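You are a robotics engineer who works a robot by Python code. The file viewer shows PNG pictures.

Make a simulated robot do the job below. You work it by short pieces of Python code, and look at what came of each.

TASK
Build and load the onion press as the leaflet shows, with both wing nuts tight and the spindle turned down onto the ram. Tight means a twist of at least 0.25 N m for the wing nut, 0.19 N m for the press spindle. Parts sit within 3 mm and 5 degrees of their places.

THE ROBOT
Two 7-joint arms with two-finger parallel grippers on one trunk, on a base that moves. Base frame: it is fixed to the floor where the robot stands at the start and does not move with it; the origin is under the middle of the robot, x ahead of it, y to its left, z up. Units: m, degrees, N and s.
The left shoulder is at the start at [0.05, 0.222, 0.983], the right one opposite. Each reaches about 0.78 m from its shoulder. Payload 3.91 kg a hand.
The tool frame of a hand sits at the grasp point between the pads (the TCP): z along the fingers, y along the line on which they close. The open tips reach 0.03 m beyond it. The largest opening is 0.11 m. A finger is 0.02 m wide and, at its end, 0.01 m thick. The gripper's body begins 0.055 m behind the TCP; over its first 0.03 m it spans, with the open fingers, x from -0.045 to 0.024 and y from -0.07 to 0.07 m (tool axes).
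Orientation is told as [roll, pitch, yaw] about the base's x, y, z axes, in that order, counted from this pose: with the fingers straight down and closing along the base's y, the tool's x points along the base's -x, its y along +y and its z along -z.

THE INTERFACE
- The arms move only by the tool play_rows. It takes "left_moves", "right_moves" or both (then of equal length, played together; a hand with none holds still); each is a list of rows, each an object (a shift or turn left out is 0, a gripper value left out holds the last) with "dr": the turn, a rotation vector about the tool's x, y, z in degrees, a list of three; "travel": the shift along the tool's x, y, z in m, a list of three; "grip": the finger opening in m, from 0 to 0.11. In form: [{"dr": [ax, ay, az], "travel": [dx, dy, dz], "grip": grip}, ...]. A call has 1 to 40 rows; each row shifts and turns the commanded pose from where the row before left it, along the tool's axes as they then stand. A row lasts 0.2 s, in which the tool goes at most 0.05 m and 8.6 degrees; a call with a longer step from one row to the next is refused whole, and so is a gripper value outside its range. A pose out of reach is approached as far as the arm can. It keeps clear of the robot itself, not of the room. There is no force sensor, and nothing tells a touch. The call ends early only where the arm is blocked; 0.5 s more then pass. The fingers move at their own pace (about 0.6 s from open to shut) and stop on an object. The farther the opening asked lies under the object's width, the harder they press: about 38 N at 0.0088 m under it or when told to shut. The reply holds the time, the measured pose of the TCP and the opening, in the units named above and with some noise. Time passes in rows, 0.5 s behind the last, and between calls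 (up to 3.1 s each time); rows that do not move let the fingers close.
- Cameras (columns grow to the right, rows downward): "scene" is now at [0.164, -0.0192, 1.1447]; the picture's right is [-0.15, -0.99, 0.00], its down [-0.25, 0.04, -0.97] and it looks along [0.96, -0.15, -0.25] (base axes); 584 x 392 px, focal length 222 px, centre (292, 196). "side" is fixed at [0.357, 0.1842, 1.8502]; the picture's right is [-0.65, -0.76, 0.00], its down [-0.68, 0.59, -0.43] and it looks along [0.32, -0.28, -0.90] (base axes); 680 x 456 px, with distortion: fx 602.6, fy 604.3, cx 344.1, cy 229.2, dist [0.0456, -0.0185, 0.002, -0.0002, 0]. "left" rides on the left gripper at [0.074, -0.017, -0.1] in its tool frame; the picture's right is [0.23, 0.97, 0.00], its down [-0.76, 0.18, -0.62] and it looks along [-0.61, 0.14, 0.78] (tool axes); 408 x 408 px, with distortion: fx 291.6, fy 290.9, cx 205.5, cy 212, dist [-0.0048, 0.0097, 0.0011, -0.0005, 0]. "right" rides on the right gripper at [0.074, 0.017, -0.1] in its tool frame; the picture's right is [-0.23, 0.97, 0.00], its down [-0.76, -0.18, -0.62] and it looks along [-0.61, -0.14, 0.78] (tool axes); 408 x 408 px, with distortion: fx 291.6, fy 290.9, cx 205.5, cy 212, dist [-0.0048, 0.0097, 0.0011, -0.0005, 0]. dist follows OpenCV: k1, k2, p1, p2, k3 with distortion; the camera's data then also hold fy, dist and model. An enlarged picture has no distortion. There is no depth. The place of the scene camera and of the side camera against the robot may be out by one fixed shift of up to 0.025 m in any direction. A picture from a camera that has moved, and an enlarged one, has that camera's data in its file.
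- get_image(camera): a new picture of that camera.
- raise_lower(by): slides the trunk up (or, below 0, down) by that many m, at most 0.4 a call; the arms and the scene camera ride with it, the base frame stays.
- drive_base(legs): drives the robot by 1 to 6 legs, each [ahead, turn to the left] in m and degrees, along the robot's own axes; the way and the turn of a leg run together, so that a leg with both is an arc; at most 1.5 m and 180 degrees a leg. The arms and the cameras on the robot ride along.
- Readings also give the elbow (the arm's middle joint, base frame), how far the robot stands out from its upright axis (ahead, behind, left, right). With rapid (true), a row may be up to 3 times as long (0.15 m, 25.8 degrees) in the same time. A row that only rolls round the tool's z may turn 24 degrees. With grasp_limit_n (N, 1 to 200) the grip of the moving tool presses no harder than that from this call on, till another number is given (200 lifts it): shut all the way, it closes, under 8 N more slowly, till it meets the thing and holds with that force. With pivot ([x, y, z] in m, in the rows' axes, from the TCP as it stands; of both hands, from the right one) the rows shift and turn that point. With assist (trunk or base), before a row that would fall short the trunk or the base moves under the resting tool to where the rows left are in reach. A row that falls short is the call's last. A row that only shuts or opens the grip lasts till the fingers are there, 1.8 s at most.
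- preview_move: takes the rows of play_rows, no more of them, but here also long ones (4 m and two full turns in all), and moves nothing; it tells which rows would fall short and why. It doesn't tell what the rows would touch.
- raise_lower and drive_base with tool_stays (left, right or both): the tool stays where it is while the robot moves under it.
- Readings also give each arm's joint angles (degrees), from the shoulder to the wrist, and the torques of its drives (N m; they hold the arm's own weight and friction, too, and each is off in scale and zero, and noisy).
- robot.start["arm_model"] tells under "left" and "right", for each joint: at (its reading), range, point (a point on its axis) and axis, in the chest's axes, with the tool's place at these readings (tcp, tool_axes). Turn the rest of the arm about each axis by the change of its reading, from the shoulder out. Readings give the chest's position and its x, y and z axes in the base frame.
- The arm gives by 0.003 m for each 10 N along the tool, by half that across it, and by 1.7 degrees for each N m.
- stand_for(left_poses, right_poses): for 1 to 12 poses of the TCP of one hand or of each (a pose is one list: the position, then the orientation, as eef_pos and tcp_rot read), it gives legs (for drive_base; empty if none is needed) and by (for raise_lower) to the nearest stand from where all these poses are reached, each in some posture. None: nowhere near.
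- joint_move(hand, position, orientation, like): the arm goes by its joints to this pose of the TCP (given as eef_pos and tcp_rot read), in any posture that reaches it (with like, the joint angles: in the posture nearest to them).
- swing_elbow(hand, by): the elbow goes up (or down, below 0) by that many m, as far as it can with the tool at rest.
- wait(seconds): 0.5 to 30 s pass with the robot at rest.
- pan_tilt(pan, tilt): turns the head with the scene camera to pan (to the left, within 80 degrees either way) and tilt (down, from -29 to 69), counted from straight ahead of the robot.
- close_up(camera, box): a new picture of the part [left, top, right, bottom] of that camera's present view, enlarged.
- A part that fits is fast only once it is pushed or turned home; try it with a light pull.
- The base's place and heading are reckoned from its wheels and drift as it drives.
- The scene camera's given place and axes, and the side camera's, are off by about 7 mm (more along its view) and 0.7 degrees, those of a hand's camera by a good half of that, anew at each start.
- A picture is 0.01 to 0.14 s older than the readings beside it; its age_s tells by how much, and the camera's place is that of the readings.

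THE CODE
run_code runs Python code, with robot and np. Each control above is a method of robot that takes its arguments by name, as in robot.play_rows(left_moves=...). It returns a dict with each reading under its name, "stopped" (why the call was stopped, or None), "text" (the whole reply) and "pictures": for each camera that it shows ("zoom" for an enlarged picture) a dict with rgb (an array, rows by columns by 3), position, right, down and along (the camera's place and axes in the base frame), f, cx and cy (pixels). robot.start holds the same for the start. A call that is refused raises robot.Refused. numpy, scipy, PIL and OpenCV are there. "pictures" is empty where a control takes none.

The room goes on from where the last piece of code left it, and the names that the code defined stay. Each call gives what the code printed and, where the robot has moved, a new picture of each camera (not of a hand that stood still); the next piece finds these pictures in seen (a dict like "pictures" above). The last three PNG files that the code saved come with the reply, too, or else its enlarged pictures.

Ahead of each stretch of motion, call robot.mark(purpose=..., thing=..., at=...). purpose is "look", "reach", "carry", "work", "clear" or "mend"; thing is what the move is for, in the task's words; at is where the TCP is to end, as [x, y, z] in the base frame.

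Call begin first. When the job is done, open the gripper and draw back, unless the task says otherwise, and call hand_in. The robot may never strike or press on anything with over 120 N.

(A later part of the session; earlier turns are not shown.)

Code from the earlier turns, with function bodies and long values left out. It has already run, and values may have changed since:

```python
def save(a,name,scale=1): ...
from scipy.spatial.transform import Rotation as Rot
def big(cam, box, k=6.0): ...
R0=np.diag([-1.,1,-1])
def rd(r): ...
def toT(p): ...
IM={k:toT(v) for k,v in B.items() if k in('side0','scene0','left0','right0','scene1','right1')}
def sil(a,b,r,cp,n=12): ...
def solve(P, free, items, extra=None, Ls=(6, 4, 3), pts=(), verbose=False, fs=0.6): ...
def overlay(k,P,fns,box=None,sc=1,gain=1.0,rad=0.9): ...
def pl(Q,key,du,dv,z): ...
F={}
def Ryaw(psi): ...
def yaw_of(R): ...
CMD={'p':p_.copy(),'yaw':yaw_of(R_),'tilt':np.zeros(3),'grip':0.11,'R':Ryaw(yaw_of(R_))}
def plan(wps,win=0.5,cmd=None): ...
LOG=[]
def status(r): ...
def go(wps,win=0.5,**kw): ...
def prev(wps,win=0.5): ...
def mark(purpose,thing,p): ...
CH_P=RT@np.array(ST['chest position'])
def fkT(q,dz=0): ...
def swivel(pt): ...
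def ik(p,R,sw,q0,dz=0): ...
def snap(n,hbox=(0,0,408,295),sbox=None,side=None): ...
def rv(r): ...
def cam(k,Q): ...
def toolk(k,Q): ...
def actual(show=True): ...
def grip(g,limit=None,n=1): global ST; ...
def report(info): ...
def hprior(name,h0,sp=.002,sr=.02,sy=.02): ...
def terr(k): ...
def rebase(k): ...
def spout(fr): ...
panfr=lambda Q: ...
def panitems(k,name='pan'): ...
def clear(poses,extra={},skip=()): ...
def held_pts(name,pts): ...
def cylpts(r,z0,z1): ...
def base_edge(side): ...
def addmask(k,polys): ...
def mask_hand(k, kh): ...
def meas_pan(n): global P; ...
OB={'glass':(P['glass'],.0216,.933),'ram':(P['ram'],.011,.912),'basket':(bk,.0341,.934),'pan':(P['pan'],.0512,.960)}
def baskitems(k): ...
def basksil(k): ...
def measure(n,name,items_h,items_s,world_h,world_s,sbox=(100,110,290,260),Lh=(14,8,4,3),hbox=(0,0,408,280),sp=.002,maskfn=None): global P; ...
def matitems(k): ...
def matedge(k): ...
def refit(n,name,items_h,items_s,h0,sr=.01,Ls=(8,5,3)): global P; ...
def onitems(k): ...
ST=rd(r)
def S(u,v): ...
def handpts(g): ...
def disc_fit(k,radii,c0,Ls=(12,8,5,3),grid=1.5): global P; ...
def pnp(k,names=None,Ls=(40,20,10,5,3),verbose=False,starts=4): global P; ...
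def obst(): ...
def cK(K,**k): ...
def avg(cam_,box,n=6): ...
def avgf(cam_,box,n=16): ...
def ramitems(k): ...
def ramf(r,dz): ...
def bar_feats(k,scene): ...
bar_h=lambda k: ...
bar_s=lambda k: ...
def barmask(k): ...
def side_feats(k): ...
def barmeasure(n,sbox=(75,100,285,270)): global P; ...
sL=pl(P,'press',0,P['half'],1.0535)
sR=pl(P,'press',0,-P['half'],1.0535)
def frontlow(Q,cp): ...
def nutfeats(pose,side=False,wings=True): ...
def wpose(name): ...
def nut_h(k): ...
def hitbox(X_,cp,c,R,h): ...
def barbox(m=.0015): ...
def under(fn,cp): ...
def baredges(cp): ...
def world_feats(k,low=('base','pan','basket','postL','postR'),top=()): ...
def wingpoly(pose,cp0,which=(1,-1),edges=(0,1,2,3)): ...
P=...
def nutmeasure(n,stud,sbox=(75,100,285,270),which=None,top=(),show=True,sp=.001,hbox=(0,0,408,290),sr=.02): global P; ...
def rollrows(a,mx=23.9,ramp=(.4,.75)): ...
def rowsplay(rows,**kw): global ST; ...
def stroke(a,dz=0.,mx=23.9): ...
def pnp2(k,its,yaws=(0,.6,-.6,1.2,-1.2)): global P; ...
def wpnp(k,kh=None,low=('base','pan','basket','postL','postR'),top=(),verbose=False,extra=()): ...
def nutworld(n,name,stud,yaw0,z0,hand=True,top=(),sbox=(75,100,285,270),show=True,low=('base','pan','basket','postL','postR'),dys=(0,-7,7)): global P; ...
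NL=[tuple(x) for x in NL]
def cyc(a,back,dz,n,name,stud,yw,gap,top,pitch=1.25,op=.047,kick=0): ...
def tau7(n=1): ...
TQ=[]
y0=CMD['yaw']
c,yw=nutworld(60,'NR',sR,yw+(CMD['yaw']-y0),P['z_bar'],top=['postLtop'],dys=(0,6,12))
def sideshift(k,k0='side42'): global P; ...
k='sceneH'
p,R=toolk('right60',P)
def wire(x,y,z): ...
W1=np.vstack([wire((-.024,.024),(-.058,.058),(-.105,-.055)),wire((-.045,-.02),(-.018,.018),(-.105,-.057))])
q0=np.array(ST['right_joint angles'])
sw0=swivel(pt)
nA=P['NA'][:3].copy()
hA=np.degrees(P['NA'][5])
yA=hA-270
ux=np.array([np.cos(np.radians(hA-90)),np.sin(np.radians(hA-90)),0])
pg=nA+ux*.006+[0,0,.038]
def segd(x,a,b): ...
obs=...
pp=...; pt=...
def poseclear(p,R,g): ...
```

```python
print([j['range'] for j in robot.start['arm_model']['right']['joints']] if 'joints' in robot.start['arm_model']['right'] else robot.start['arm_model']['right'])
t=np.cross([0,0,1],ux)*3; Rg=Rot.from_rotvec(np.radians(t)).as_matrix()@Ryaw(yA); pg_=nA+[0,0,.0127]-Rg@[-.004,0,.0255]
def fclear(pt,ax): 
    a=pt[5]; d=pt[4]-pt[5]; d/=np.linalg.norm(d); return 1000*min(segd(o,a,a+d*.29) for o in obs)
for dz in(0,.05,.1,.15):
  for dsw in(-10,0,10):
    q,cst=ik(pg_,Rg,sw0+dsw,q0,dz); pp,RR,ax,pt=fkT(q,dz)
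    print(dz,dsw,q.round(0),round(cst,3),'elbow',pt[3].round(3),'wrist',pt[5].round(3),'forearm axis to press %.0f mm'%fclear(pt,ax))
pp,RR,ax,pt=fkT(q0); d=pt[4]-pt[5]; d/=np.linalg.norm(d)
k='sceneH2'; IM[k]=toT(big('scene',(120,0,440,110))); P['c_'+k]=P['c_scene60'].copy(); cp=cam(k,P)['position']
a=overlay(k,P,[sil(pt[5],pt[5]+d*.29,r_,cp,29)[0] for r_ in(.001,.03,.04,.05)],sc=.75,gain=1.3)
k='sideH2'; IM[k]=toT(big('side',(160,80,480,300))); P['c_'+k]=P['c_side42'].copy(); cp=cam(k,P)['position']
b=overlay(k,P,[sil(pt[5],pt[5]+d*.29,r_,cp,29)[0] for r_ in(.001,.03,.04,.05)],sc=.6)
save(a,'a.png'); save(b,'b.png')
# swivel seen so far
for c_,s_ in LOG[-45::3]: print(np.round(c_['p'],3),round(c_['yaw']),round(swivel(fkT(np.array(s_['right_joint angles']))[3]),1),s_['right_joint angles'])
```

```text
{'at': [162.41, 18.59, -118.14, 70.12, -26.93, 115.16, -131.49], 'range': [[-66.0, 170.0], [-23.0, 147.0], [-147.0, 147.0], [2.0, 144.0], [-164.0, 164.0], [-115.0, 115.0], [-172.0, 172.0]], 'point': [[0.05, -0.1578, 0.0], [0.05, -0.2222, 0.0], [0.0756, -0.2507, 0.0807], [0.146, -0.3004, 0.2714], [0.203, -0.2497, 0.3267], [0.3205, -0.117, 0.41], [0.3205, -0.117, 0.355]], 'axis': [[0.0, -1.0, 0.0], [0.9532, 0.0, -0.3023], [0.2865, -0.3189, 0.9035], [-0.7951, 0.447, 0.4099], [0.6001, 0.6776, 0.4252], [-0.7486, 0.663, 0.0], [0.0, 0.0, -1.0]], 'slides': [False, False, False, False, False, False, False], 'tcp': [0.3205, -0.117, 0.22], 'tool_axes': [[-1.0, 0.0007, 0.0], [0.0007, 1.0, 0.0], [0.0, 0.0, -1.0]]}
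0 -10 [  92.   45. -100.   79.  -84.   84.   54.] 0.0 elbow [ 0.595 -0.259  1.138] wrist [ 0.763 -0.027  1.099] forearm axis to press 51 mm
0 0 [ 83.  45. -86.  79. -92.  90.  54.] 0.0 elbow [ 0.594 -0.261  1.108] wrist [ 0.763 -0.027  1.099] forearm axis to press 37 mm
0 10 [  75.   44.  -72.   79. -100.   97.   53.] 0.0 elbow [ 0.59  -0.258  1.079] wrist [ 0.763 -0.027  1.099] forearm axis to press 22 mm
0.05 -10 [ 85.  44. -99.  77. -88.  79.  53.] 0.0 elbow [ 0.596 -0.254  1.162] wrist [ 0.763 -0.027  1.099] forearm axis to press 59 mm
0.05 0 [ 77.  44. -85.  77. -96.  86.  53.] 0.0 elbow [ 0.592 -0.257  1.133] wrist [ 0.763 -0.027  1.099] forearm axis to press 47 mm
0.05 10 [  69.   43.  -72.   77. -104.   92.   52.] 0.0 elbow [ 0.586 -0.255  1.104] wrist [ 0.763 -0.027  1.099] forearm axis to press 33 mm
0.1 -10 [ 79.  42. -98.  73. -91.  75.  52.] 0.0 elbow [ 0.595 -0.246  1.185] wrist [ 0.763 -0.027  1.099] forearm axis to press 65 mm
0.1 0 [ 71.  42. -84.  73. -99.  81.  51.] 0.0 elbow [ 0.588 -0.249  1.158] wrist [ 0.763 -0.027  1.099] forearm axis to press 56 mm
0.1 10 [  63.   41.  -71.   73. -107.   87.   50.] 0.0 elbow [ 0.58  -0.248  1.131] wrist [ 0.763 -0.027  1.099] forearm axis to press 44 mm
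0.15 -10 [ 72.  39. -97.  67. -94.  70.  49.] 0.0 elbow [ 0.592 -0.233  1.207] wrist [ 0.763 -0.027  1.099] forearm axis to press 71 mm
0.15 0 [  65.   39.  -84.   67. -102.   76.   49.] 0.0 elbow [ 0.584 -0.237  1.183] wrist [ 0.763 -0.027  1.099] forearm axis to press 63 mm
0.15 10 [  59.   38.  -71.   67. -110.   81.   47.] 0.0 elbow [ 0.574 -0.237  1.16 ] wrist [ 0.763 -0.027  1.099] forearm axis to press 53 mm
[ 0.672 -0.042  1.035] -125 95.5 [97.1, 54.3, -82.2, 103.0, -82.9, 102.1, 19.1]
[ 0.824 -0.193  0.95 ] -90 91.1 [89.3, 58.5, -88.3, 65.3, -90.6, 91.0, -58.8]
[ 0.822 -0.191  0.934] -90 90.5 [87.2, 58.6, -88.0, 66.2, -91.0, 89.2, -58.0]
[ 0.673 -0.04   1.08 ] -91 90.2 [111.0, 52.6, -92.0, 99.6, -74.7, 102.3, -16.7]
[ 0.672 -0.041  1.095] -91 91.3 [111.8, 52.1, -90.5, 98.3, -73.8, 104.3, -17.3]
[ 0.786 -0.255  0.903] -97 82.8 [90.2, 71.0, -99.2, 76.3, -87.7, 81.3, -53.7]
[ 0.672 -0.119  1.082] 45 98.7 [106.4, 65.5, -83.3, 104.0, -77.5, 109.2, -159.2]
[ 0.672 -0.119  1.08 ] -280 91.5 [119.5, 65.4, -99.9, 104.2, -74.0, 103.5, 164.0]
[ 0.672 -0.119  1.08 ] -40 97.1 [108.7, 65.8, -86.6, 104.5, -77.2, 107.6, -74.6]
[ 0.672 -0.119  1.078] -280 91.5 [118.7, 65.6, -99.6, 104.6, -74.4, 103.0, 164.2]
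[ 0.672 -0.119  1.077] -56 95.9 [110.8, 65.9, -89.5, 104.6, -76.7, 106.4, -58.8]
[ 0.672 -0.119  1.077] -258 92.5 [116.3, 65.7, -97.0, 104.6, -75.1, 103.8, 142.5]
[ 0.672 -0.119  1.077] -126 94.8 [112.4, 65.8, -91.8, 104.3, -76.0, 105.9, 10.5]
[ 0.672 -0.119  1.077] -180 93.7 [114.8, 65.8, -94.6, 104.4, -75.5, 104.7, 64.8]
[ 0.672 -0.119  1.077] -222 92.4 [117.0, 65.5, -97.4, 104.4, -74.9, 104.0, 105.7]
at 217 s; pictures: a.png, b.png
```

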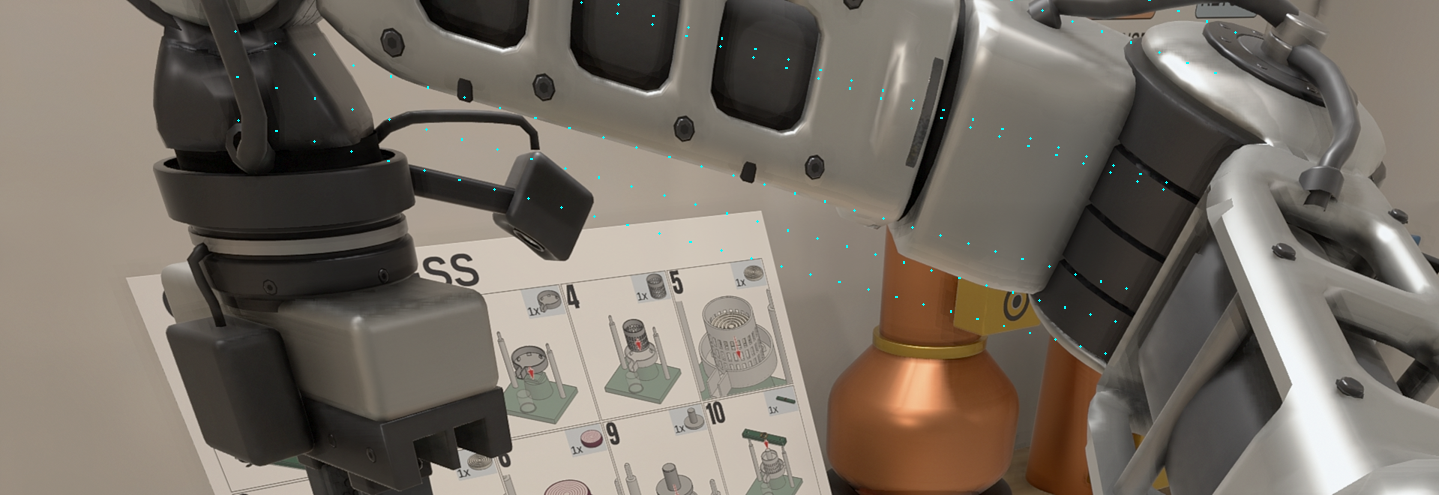

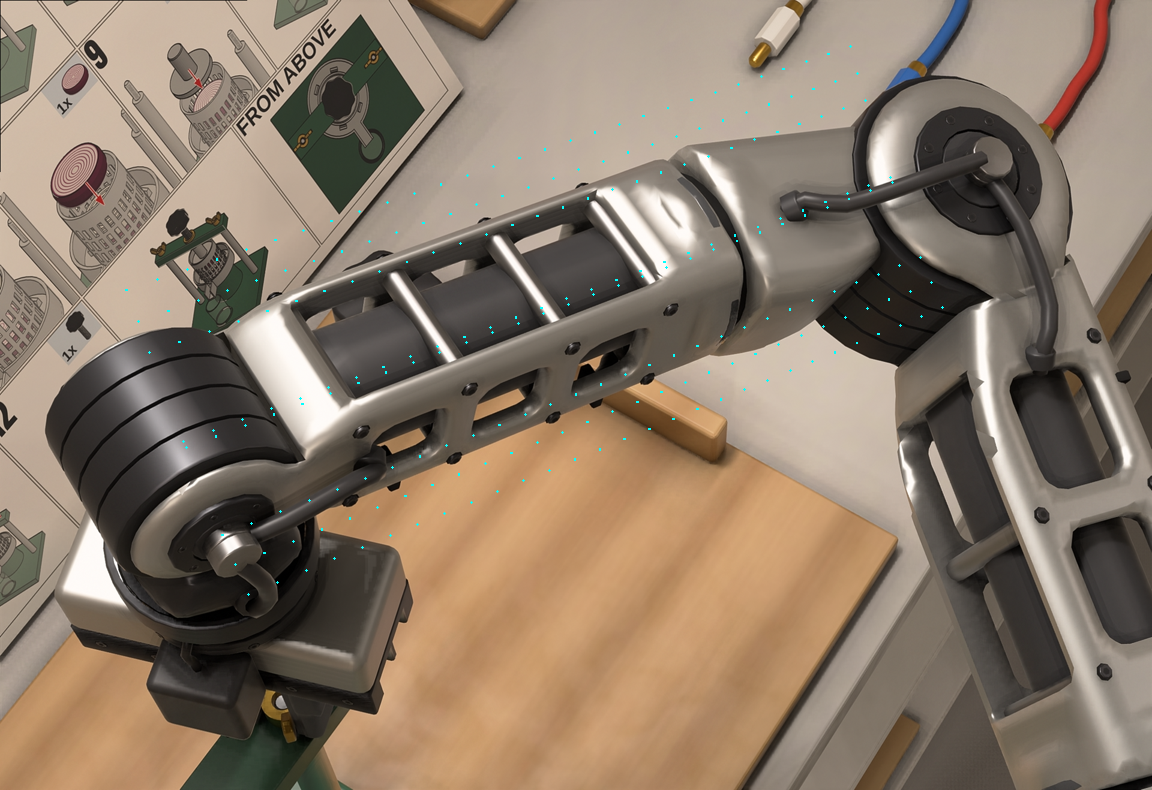

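```python
print(ST.get('left_eef_pos'), [k for k in ST if k.startswith('left')])
mark('clear','wing nut',CMD['p']+[0,0,.12])
rowsplay([{'grip':.05},{'travel':[0,0,-.003]}])
z0=ST['chest position'][2]
r=robot.raise_lower(by=.12); ST=rd(r); print(r['stopped'],ST['chest position'],z0); status(r)
p,R=actual()
```

```text
[0.3018, 0.4416, 1.3212] ['left_eef_pos', 'left_tcp_rot', 'left_opening', 'left_joint angles', 'left_joint torques', 'left_elbow']
t 218.1 stop None | tcp [ 673.6 -119.2 1081.3] rpy [  0.2   0.1 105.5] | cmd [ 671.9 -119.4 1080.3] -254.3 | open 0.0505 
   q [117.4, 65.4, -97.3, 103.7, -74.5, 104.5, 138.1] tau [9.36, -3.6, 6.17, -1.54, 0.04, 0.1, -0.06] chest z 1.1308
None [0.1629, 0.0616, 1.2407] 1.1308
t 219.9 stop None | tcp [ 675.3 -118.6 1187.9] rpy [  0.2   0.1 105.5] | cmd [ 671.9 -119.4 1080.3] -254.3 | open 0.0505 
   q [117.8, 65.5, -98.3, 104.0, -74.5, 103.9, 138.2] tau [9.37, -3.66, 6.26, -1.48, -0.01, 0.14, -0.05] chest z 1.2407
   actual [ 672.52 -120.87 1187.95] [  -0.01    0.14 -254.2 ]  err [  0.59  -1.49 107.65] 0.08
at 220 s; pictures: scene, right, left, side
```

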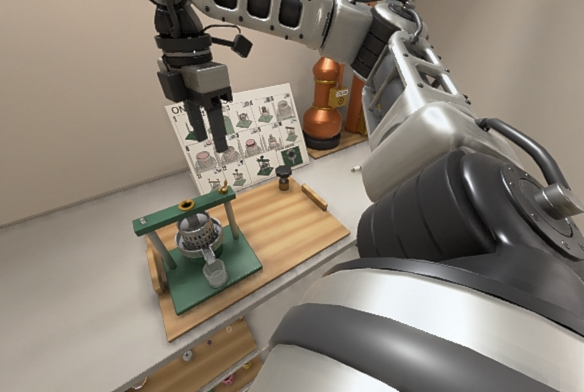

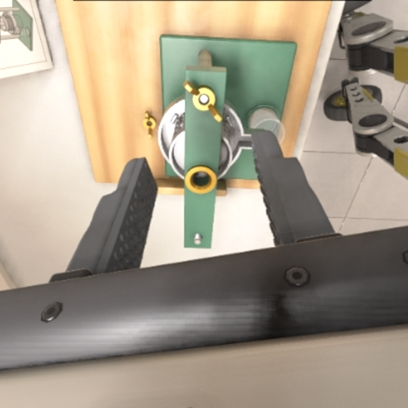

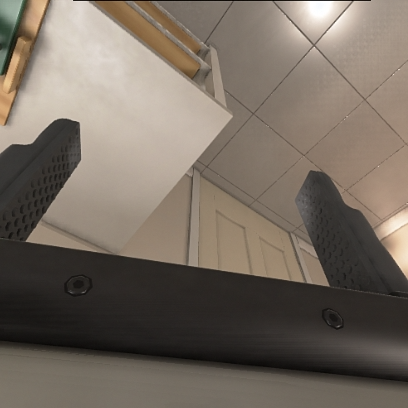

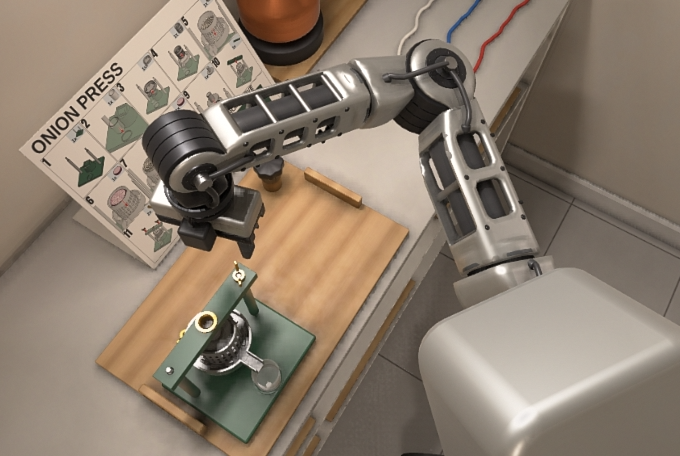

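```python
CMD['p']=p.copy()
snap(61,hbox=(60,0,350,280),sbox=(110,150,290,320))
wh=wpnp('right61'); 
P['c_scene61']=P['c_scene60'].copy(); k='scene61'; mask_hand(k,'right61'); c0=P['c_'+k].copy(); its=world_feats(k,top=['postLtop'])
P,info=solve(P,['c_'+k],[(k,f,m,w) for f,m,w in its],lambda Q:[(Q['c_'+k]-c0)[:3]/.002,(Q['c_'+k]-c0)[3:]/.002],Ls=(15,8,5,3)); report(info); print(P['c_'+k][:3]*1000,np.degrees(P['c_'+k][3:]))
P['c_scene1_old']=P['c_scene1'].copy(); P['c_scene1']=P['c_'+k].copy()
c,yw=nutworld(61,'NR',sR,yw,P['z_bar'],top=['postLtop'],show=False)
save(overlay('right61',P,[f[0] for f in wh+nutfeats(wpose('NR'))+F['NA']+F['postLtop']],sc=.7),'a.png'); save(overlay(k,P,[f[0] for f in its],sc=1.2,gain=1.3),'b.png')
rebase('right61'); DZ=ST['chest position'][2]-CH_P[2]; print(DZ)
OB['nutR']=(sR[:2],.02,1.067)
tA=np.cross([0,0,1],ux)*3; RgA=Rot.from_rotvec(np.radians(tA)).as_matrix()@Ryaw(yA); pgA=nA+[0,0,.0127]-RgA@[-.004,0,.024]; print(pgA,tA)
hov=pgA+ux*.014+[0,0,.035]
wp=[dict(p=[.765,-.04,1.13],yaw=-200,v=.15),dict(p=np.r_[hov[:2]+ux[:2]*.01,1.05],yaw=yA,tilt=tA,v=.15),dict(p=hov,v=.1)]
c_=cK(plan(wp)); print({k:v for k,v in c_.items() if 'bar' not in k},min([v for k,v in c_.items() if 'bar' in k]+[99])); prev(wp)
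```

```text
right61 330 med|r| 0.18 inl 0.95
   c [ 0.84  1.04 -0.79] [0.18 0.22 0.03]
right61 tool [ 672.94 -119.52 1187.39] minus cmd [ 0.42  1.35 -0.57] rot [ 0.16 -0.08  0.11]
  scene61 521 med|r| 0.16 inl 0.96
[-8.339  -6.9838 14.9652] [-0.2497  0.199   0.2788]
  right61 333 med|r| 0.19 inl 0.95
   c [ 0.85  1.04 -0.79] [0.18 0.22 0.03]
right61 tool [ 672.95 -119.52 1187.38] minus cmd [ 0.43  1.35 -0.57] rot [ 0.16 -0.09  0.11]
  scene61 510 med|r| 0.16 inl 0.96
  right61 104 med|r| 0.49 inl 0.93
  scene61 117 med|r| 0.28 inl 0.96
nut - stud [0.1  0.09] gap -0.28 heading -2022.7 | o 31.5 tool-stud [ 0.99 -0.29] tips over bar 111.6
0.10759999999999992
[ 0.7525 -0.0278  0.9076] [-0.2252  2.9915  0.    ]
{'pan': 34, 'basket': 19} 34
18 rows; every row is in reach
at 220 s; pictures: scene, side, a.png, b.png
```

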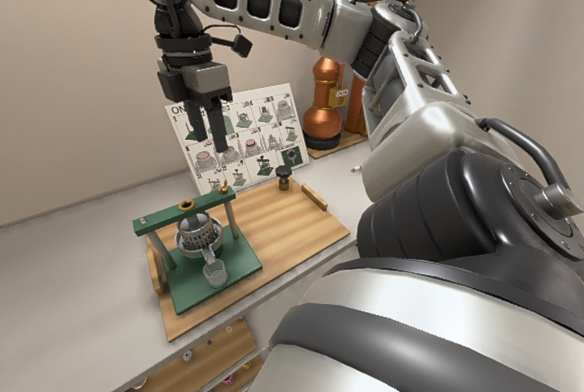

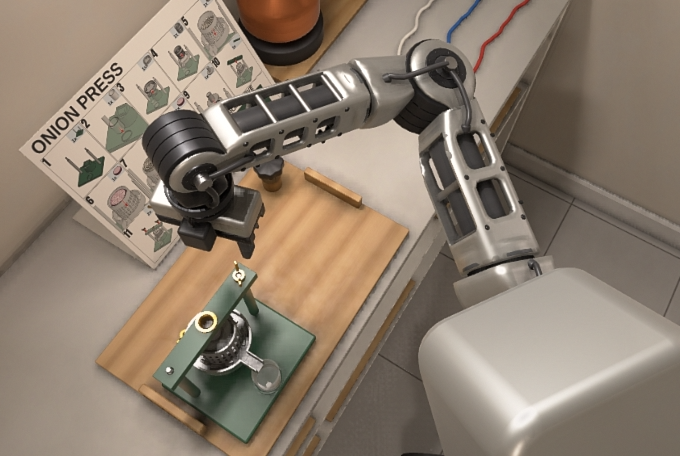

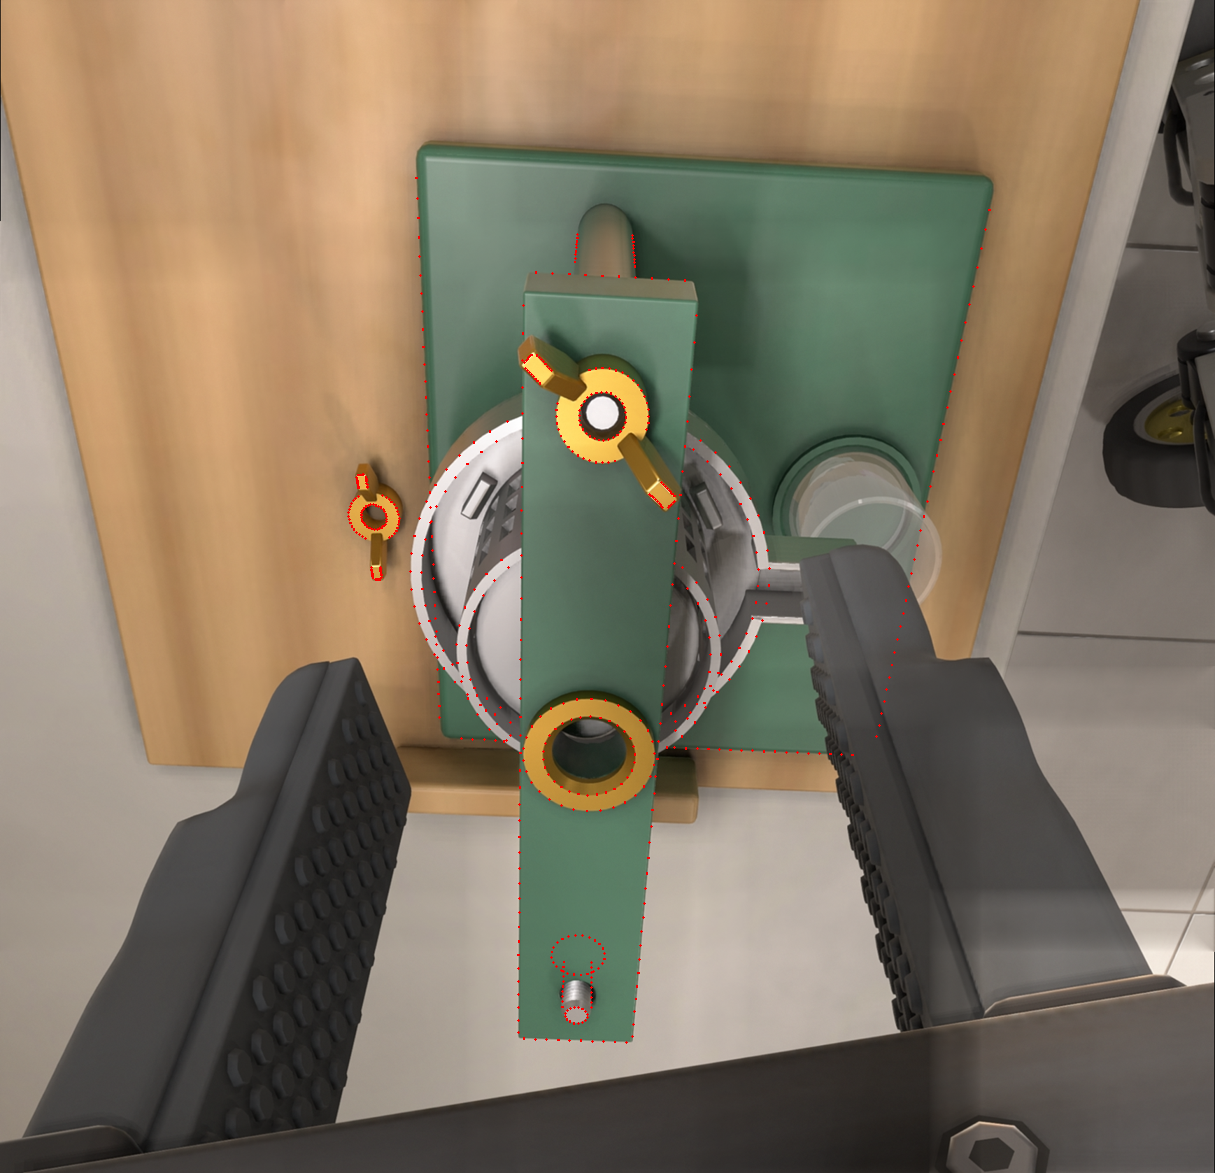

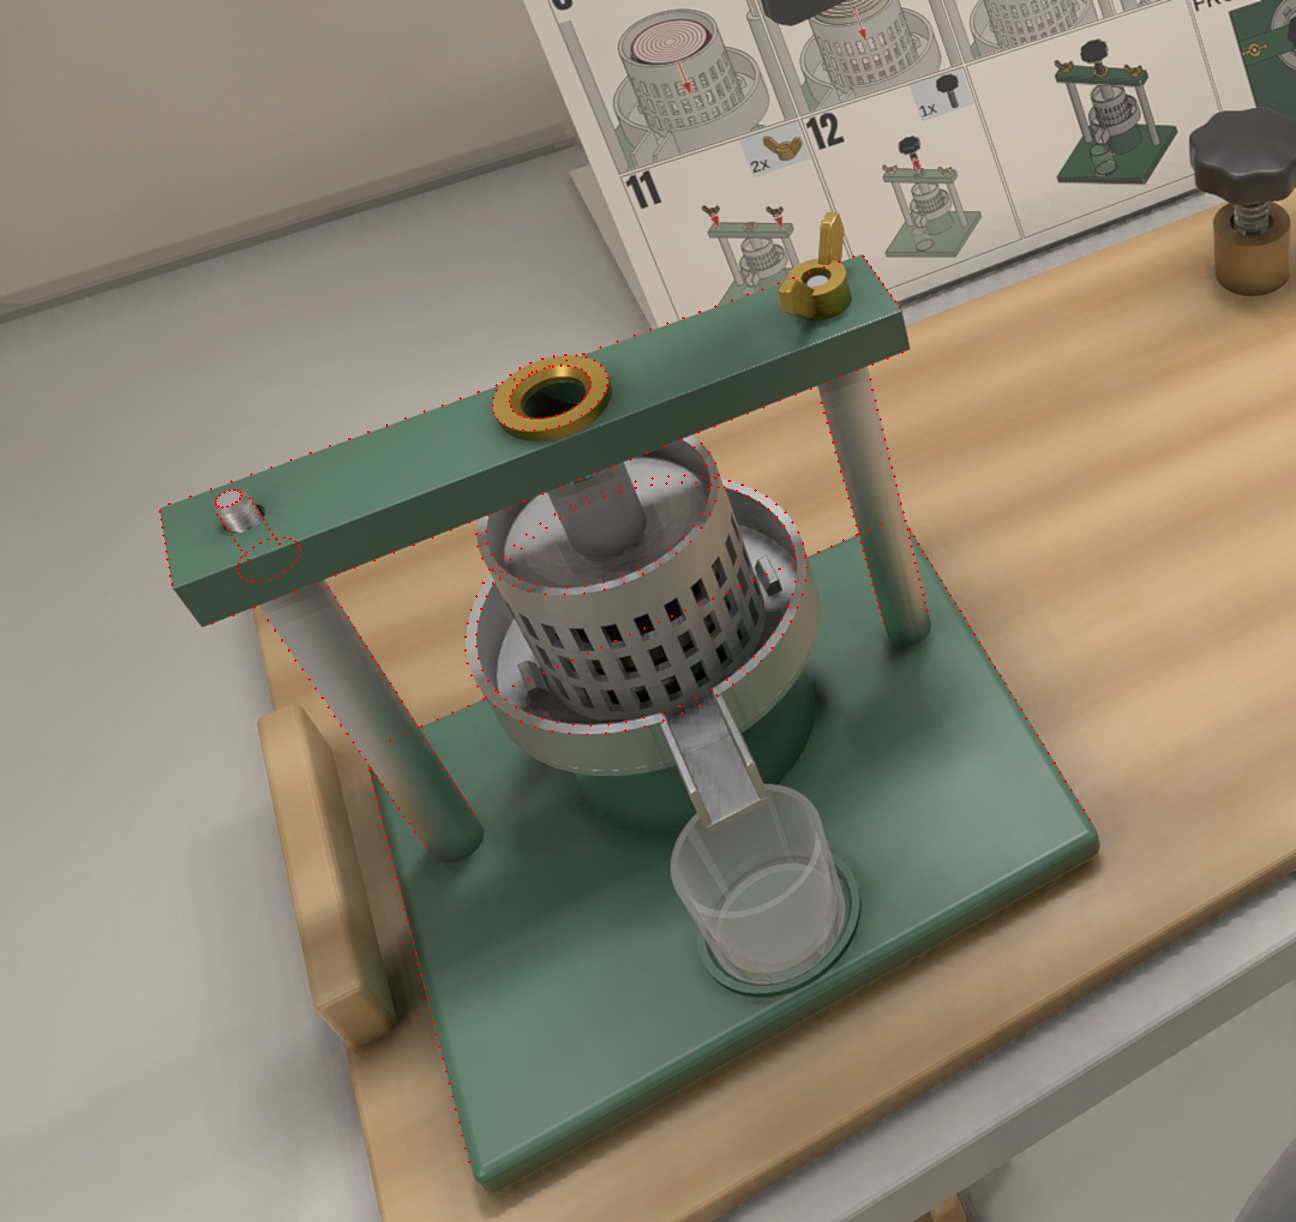

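```python
mark('reach','wing nut',pgA)
go(wp+[dict(t=.1)])
snap(62,hbox=(0,0,408,290),sbox=(110,110,330,320))
q=np.array(ST['right_joint angles']); DZ=ST['chest position'][2]-CH_P[2]; pp,RR,ax,pt=fkT(q,DZ); sw=swivel(pt); print('swivel',sw,'forearm now',fclear(pt,ax))
q2,cst=ik(pgA,RgA,sw,q,DZ); pp,RR,ax,pt=fkT(q2,DZ); print('forearm at grasp',fclear(pt,ax))
k='right62'; mask_hand(k,k); its=F['NA']+[f for n_ in('base','pan') for f in F[n_]]; print([f[0].nm for f in its])
its=F['NA']+[f for f in F['base'] if f[0].nm=='baseB']
info=pnp2(k,its); p,R=toolk(k,P); print('nut in tool',R.T@(P['NA'][:3]-p)*1000)
save(overlay(k,P,[f[0] for f in its+F['pan']+F['ped']+F['postL']+F['postR']],sc=.55),'a.png'); save(IM['scene62']['rgb'],'b.png')
```

```text
t 224.0 stop None | tcp [767.7 -25.9 943.5] rpy [  -0.1   -2.8 -176. ] | cmd [766.5 -26.8 942.6] -175.7 | open 0.0505 
   q [84.2, 40.8, -101.7, 70.6, -86.8, 75.7, 49.6] tau [13.27, -0.19, 5.79, -0.18, 0.04, -0.01, -0.08] chest z 1.2408
swivel 79.65590771035633 forearm now 100.36466737809546
forearm at grasp 67.71237987272814
['nut c0', 'nut c1', 'nut c1', 'wing 1 1', 'wing 1 -1', 'wing -1 1', 'wing -1 -1', 'wing end 1', 'wing end -1', 'baseF', 'baseB', 'baseL', 'baseR', 'pan:r_pan0', 'pan:r_pan1']
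  right62 102 med|r| 0.23 inl 0.93
   c [0.63 1.37 0.68] [ 0.05  0.03 -0.13]
right62 tool [766.51 -26.13 943.94] minus cmd [0.03 0.62 1.3 ] rot [ 0.06 -2.9  -0.07]
nut in tool [-15.6231   0.5664  73.6398]
at 224 s; pictures: scene, right, side, a.png, b.png
```

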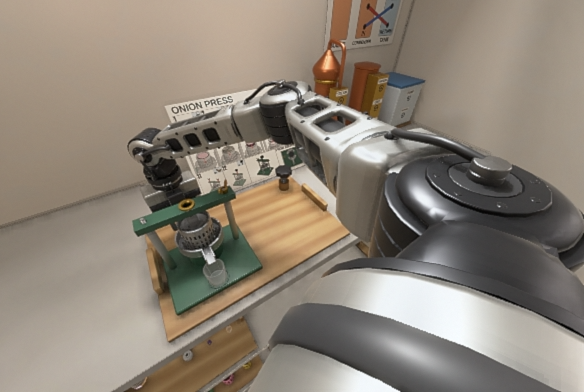

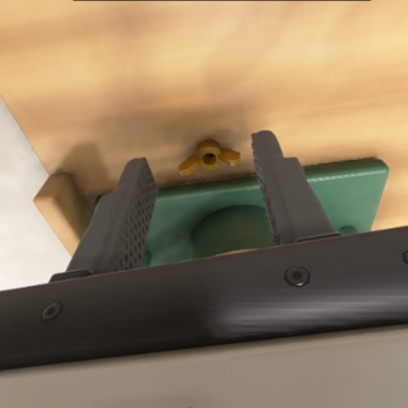

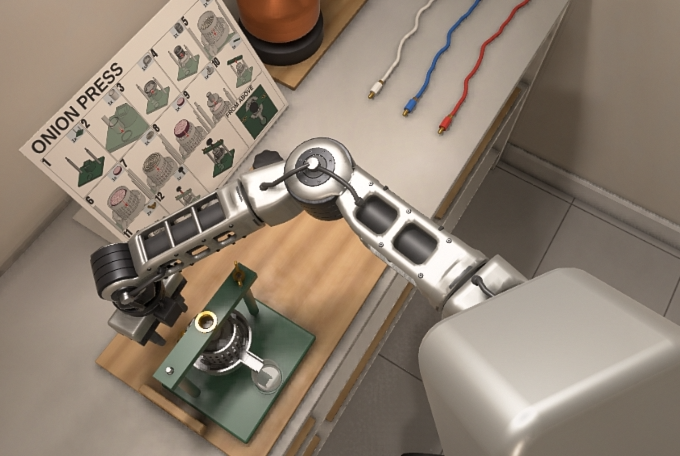

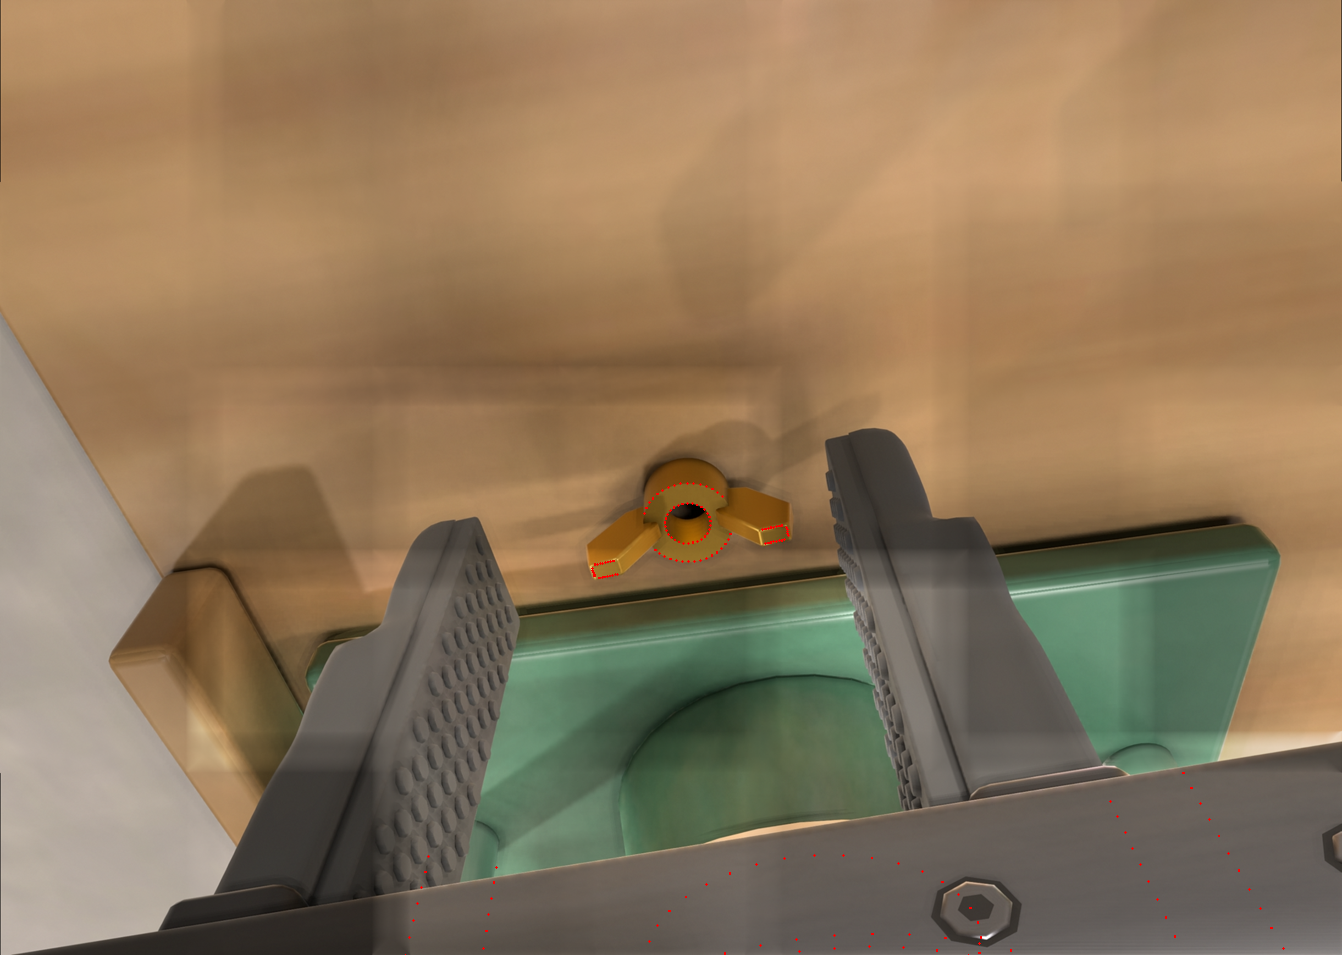

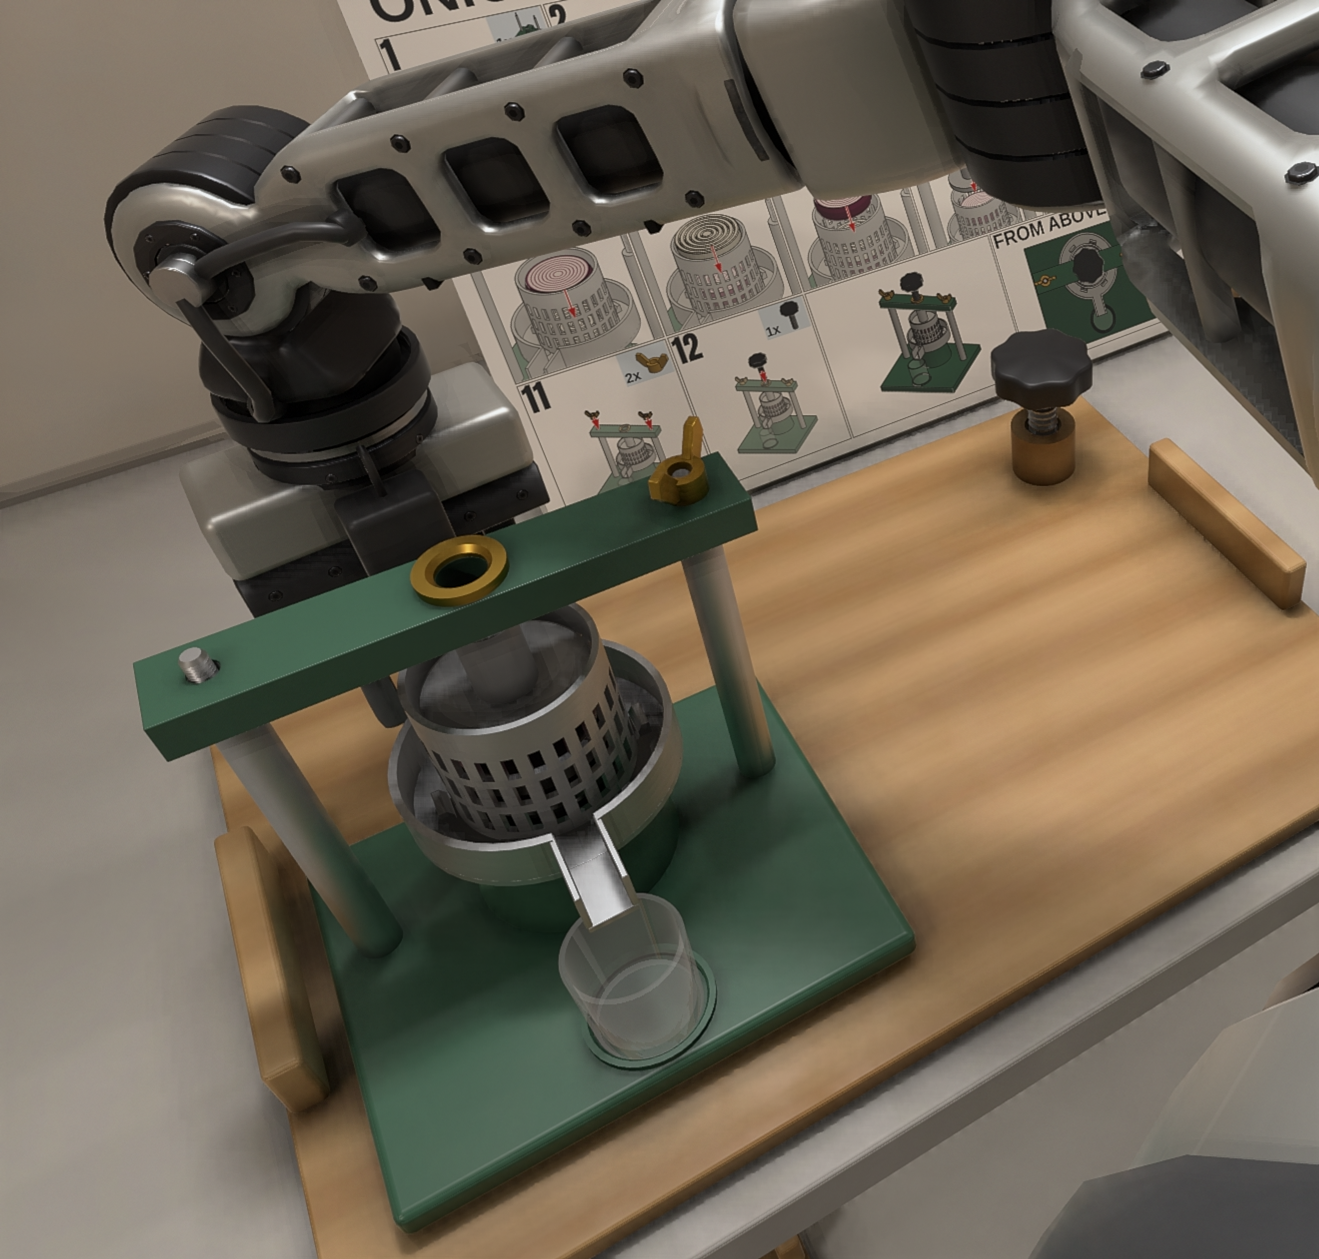

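```python
rebase('right62'); print(CMD['p']*1000,CMD['yaw'])
wp=[dict(p=pgA+ux*.008+[0,0,.008],yaw=yA,v=.06),dict(p=pgA,v=.03),dict(t=.1)]
c_=cK(plan(wp,.3)); print({k:v for k,v in c_.items() if 'bar' not in k})
go(wp,win=.3)
snap(63,hbox=(80,60,330,270),sbox=None,side=(90,260,240,400))
k='right63'; mask_hand(k,k); info=pnp2(k,F['NA']); p,R=toolk(k,P); print('apex in tool',R.T@(P['NA'][:3]+[0,0,.0127]-p)*1000,'wing heading in tool',np.degrees(P['NA'][5])-yaw_of(R)); print(poseclear(p,R,.05))
save(overlay(k,P,[f[0] for f in F['NA']],sc=.8),'a.png'); save(IM['side63']['rgb'],'b.png')
```

```text
[766.5055 -26.1345 943.9433] -175.76427139995963
{'pan': 6, 'basket': 5}
t 225.5 stop None | tcp [754.8 -27.1 906.8] rpy [  -0.1   -2.8 -175.9] | cmd [752.5 -27.8 907.6] -175.7 | open 0.0505 
   q [81.9, 40.9, -105.0, 72.5, -87.5, 70.5, 51.5] tau [13.28, 0.92, 5.56, 0.23, -0.07, 0.0, 0.01] chest z 1.2403
  right63 89 med|r| 0.27 inl 0.94
   c [0.99 1.4  0.03] [-0.    0.15  0.34]
right63 tool [753.27 -28.3  907.99] minus cmd [ 0.75 -0.5   0.35] rot [-0.02 -2.91  0.54]
apex in tool [-4.7281 -0.6006 24.3748] wing heading in tool 269.458596887175
{'pan': 7, 'basket': 5}
at 226 s; pictures: scene, right, side, a.png, b.png
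```

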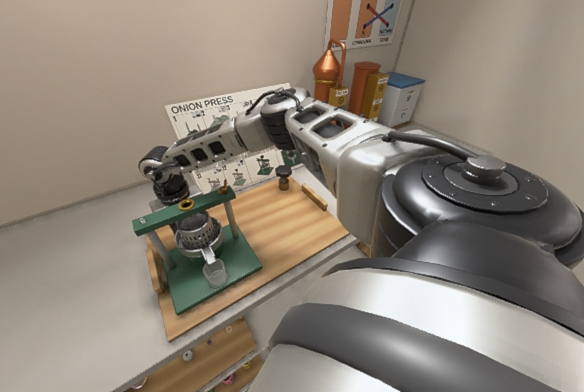

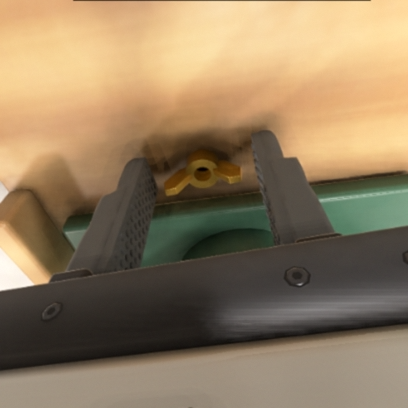

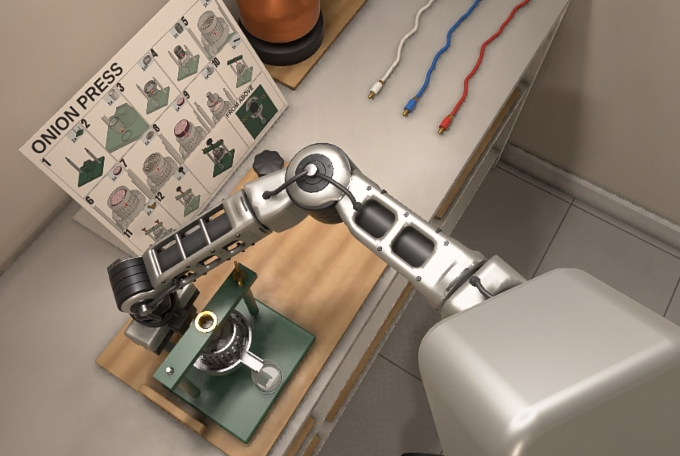

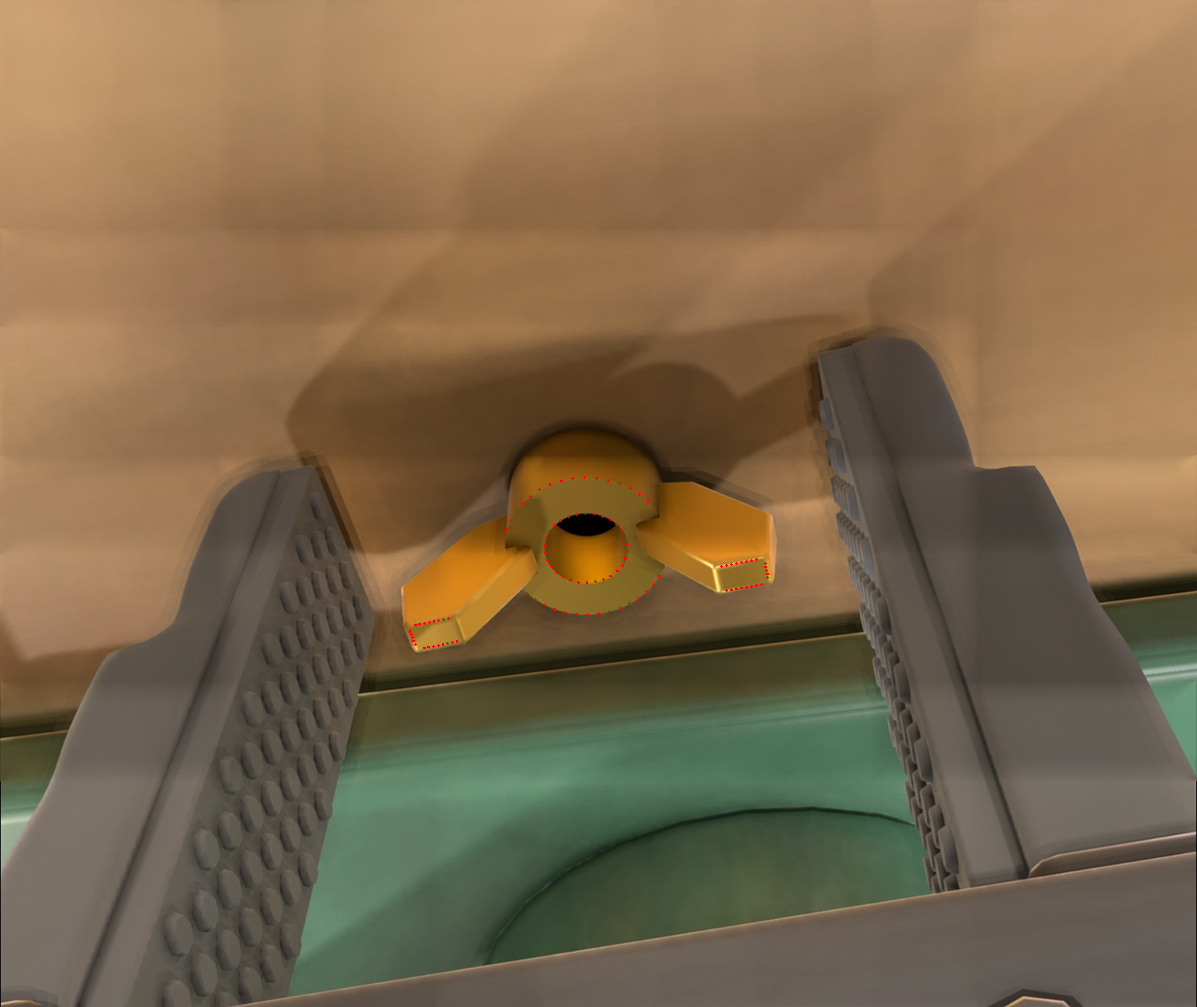

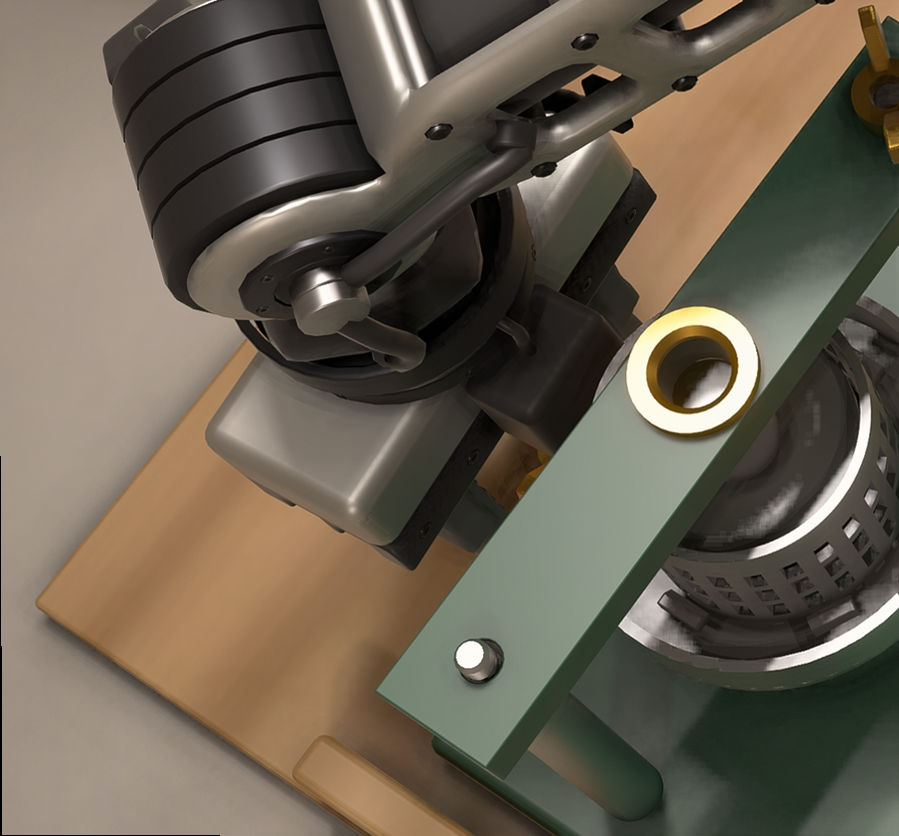

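```python
rebase('right63')
grip(0.0,limit=28)
mark('carry','wing nut',np.r_[sL[:2],1.089])
go([dict(d=ux*.004+[0,0,.012],v=.05),dict(d=ux*.012+[0,0,.02],v=.08),dict(t=.1)],win=.3)
snap(64,hbox=(110,100,300,250))
k='right64'; p,R=toolk('right63',P); Rn=rv([0,0,P['NA'][5]])
def hfrom(p,R,c,Rn):
    M=(R@R0).T@Rn; z=M[:,2]; a=np.cross([0,0,1],z); a=a/max(np.linalg.norm(a),1e-9)*np.arccos(np.clip(z[2],-1,1)); M2=rv(a).T@M
    return np.r_[R.T@(c-p),a[:2],np.arctan2(M2[1,0],M2[0,0])]
P['h_nut']=hfrom(p,R,P['NA'][:3],Rn); print(P['h_nut'][:3]*1000,np.degrees(P['h_nut'][3:])); h0=P['h_nut'].copy(); h0[1]=0
mask_hand(k,k)
P,info=solve(P,['h_nut'],[(k,f,m,w) for f,m,w in nut_h(k)],hprior('nut',h0,.001,.1,.1),Ls=(12,8,5,3)); report(info); print(P['h_nut'][:3]*1000,np.degrees(P['h_nut'][3:]),np.degrees(info['sd']['h_nut'][3:]))
save(overlay(k,P,[f[0] for f in nut_h(k)],sc=1.1,gain=1.2),'a.png')
```

```text
t 226.8 stop None | tcp [754.7 -27.2 906.5] rpy [  -0.1   -2.8 -175.9] | cmd [753.3 -28.3 908. ] -175.2 | open 0.0376 
   q [81.8, 40.9, -105.0, 72.5, -87.5, 70.5, 51.5] tau [13.41, 0.57, 5.74, 0.12, 0.0, 0.04, -0.02] chest z 1.2403
t 228.1 stop None | tcp [771.  -26.3 940.1] rpy [  -0.1   -2.8 -175.9] | cmd [769.2 -27.1 940. ] -175.2 | open 0.0376 
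   q [84.7, 40.4, -103.4, 70.0, -85.7, 74.6, 49.1] tau [13.56, 0.26, 5.72, -0.06, -0.06, 0.02, -0.07] chest z 1.2403
[-4.0842 -0.5969 37.0585] [  0.0167   2.9062 -90.541 ]
  right64 65 med|r| 0.46 inl 0.92
[-3.3671  0.3761 35.5149] [  1.3474   3.5927 -90.273 ] [0.3592 0.2961 0.3946]
at 228 s; pictures: scene, right, side, a.png
```

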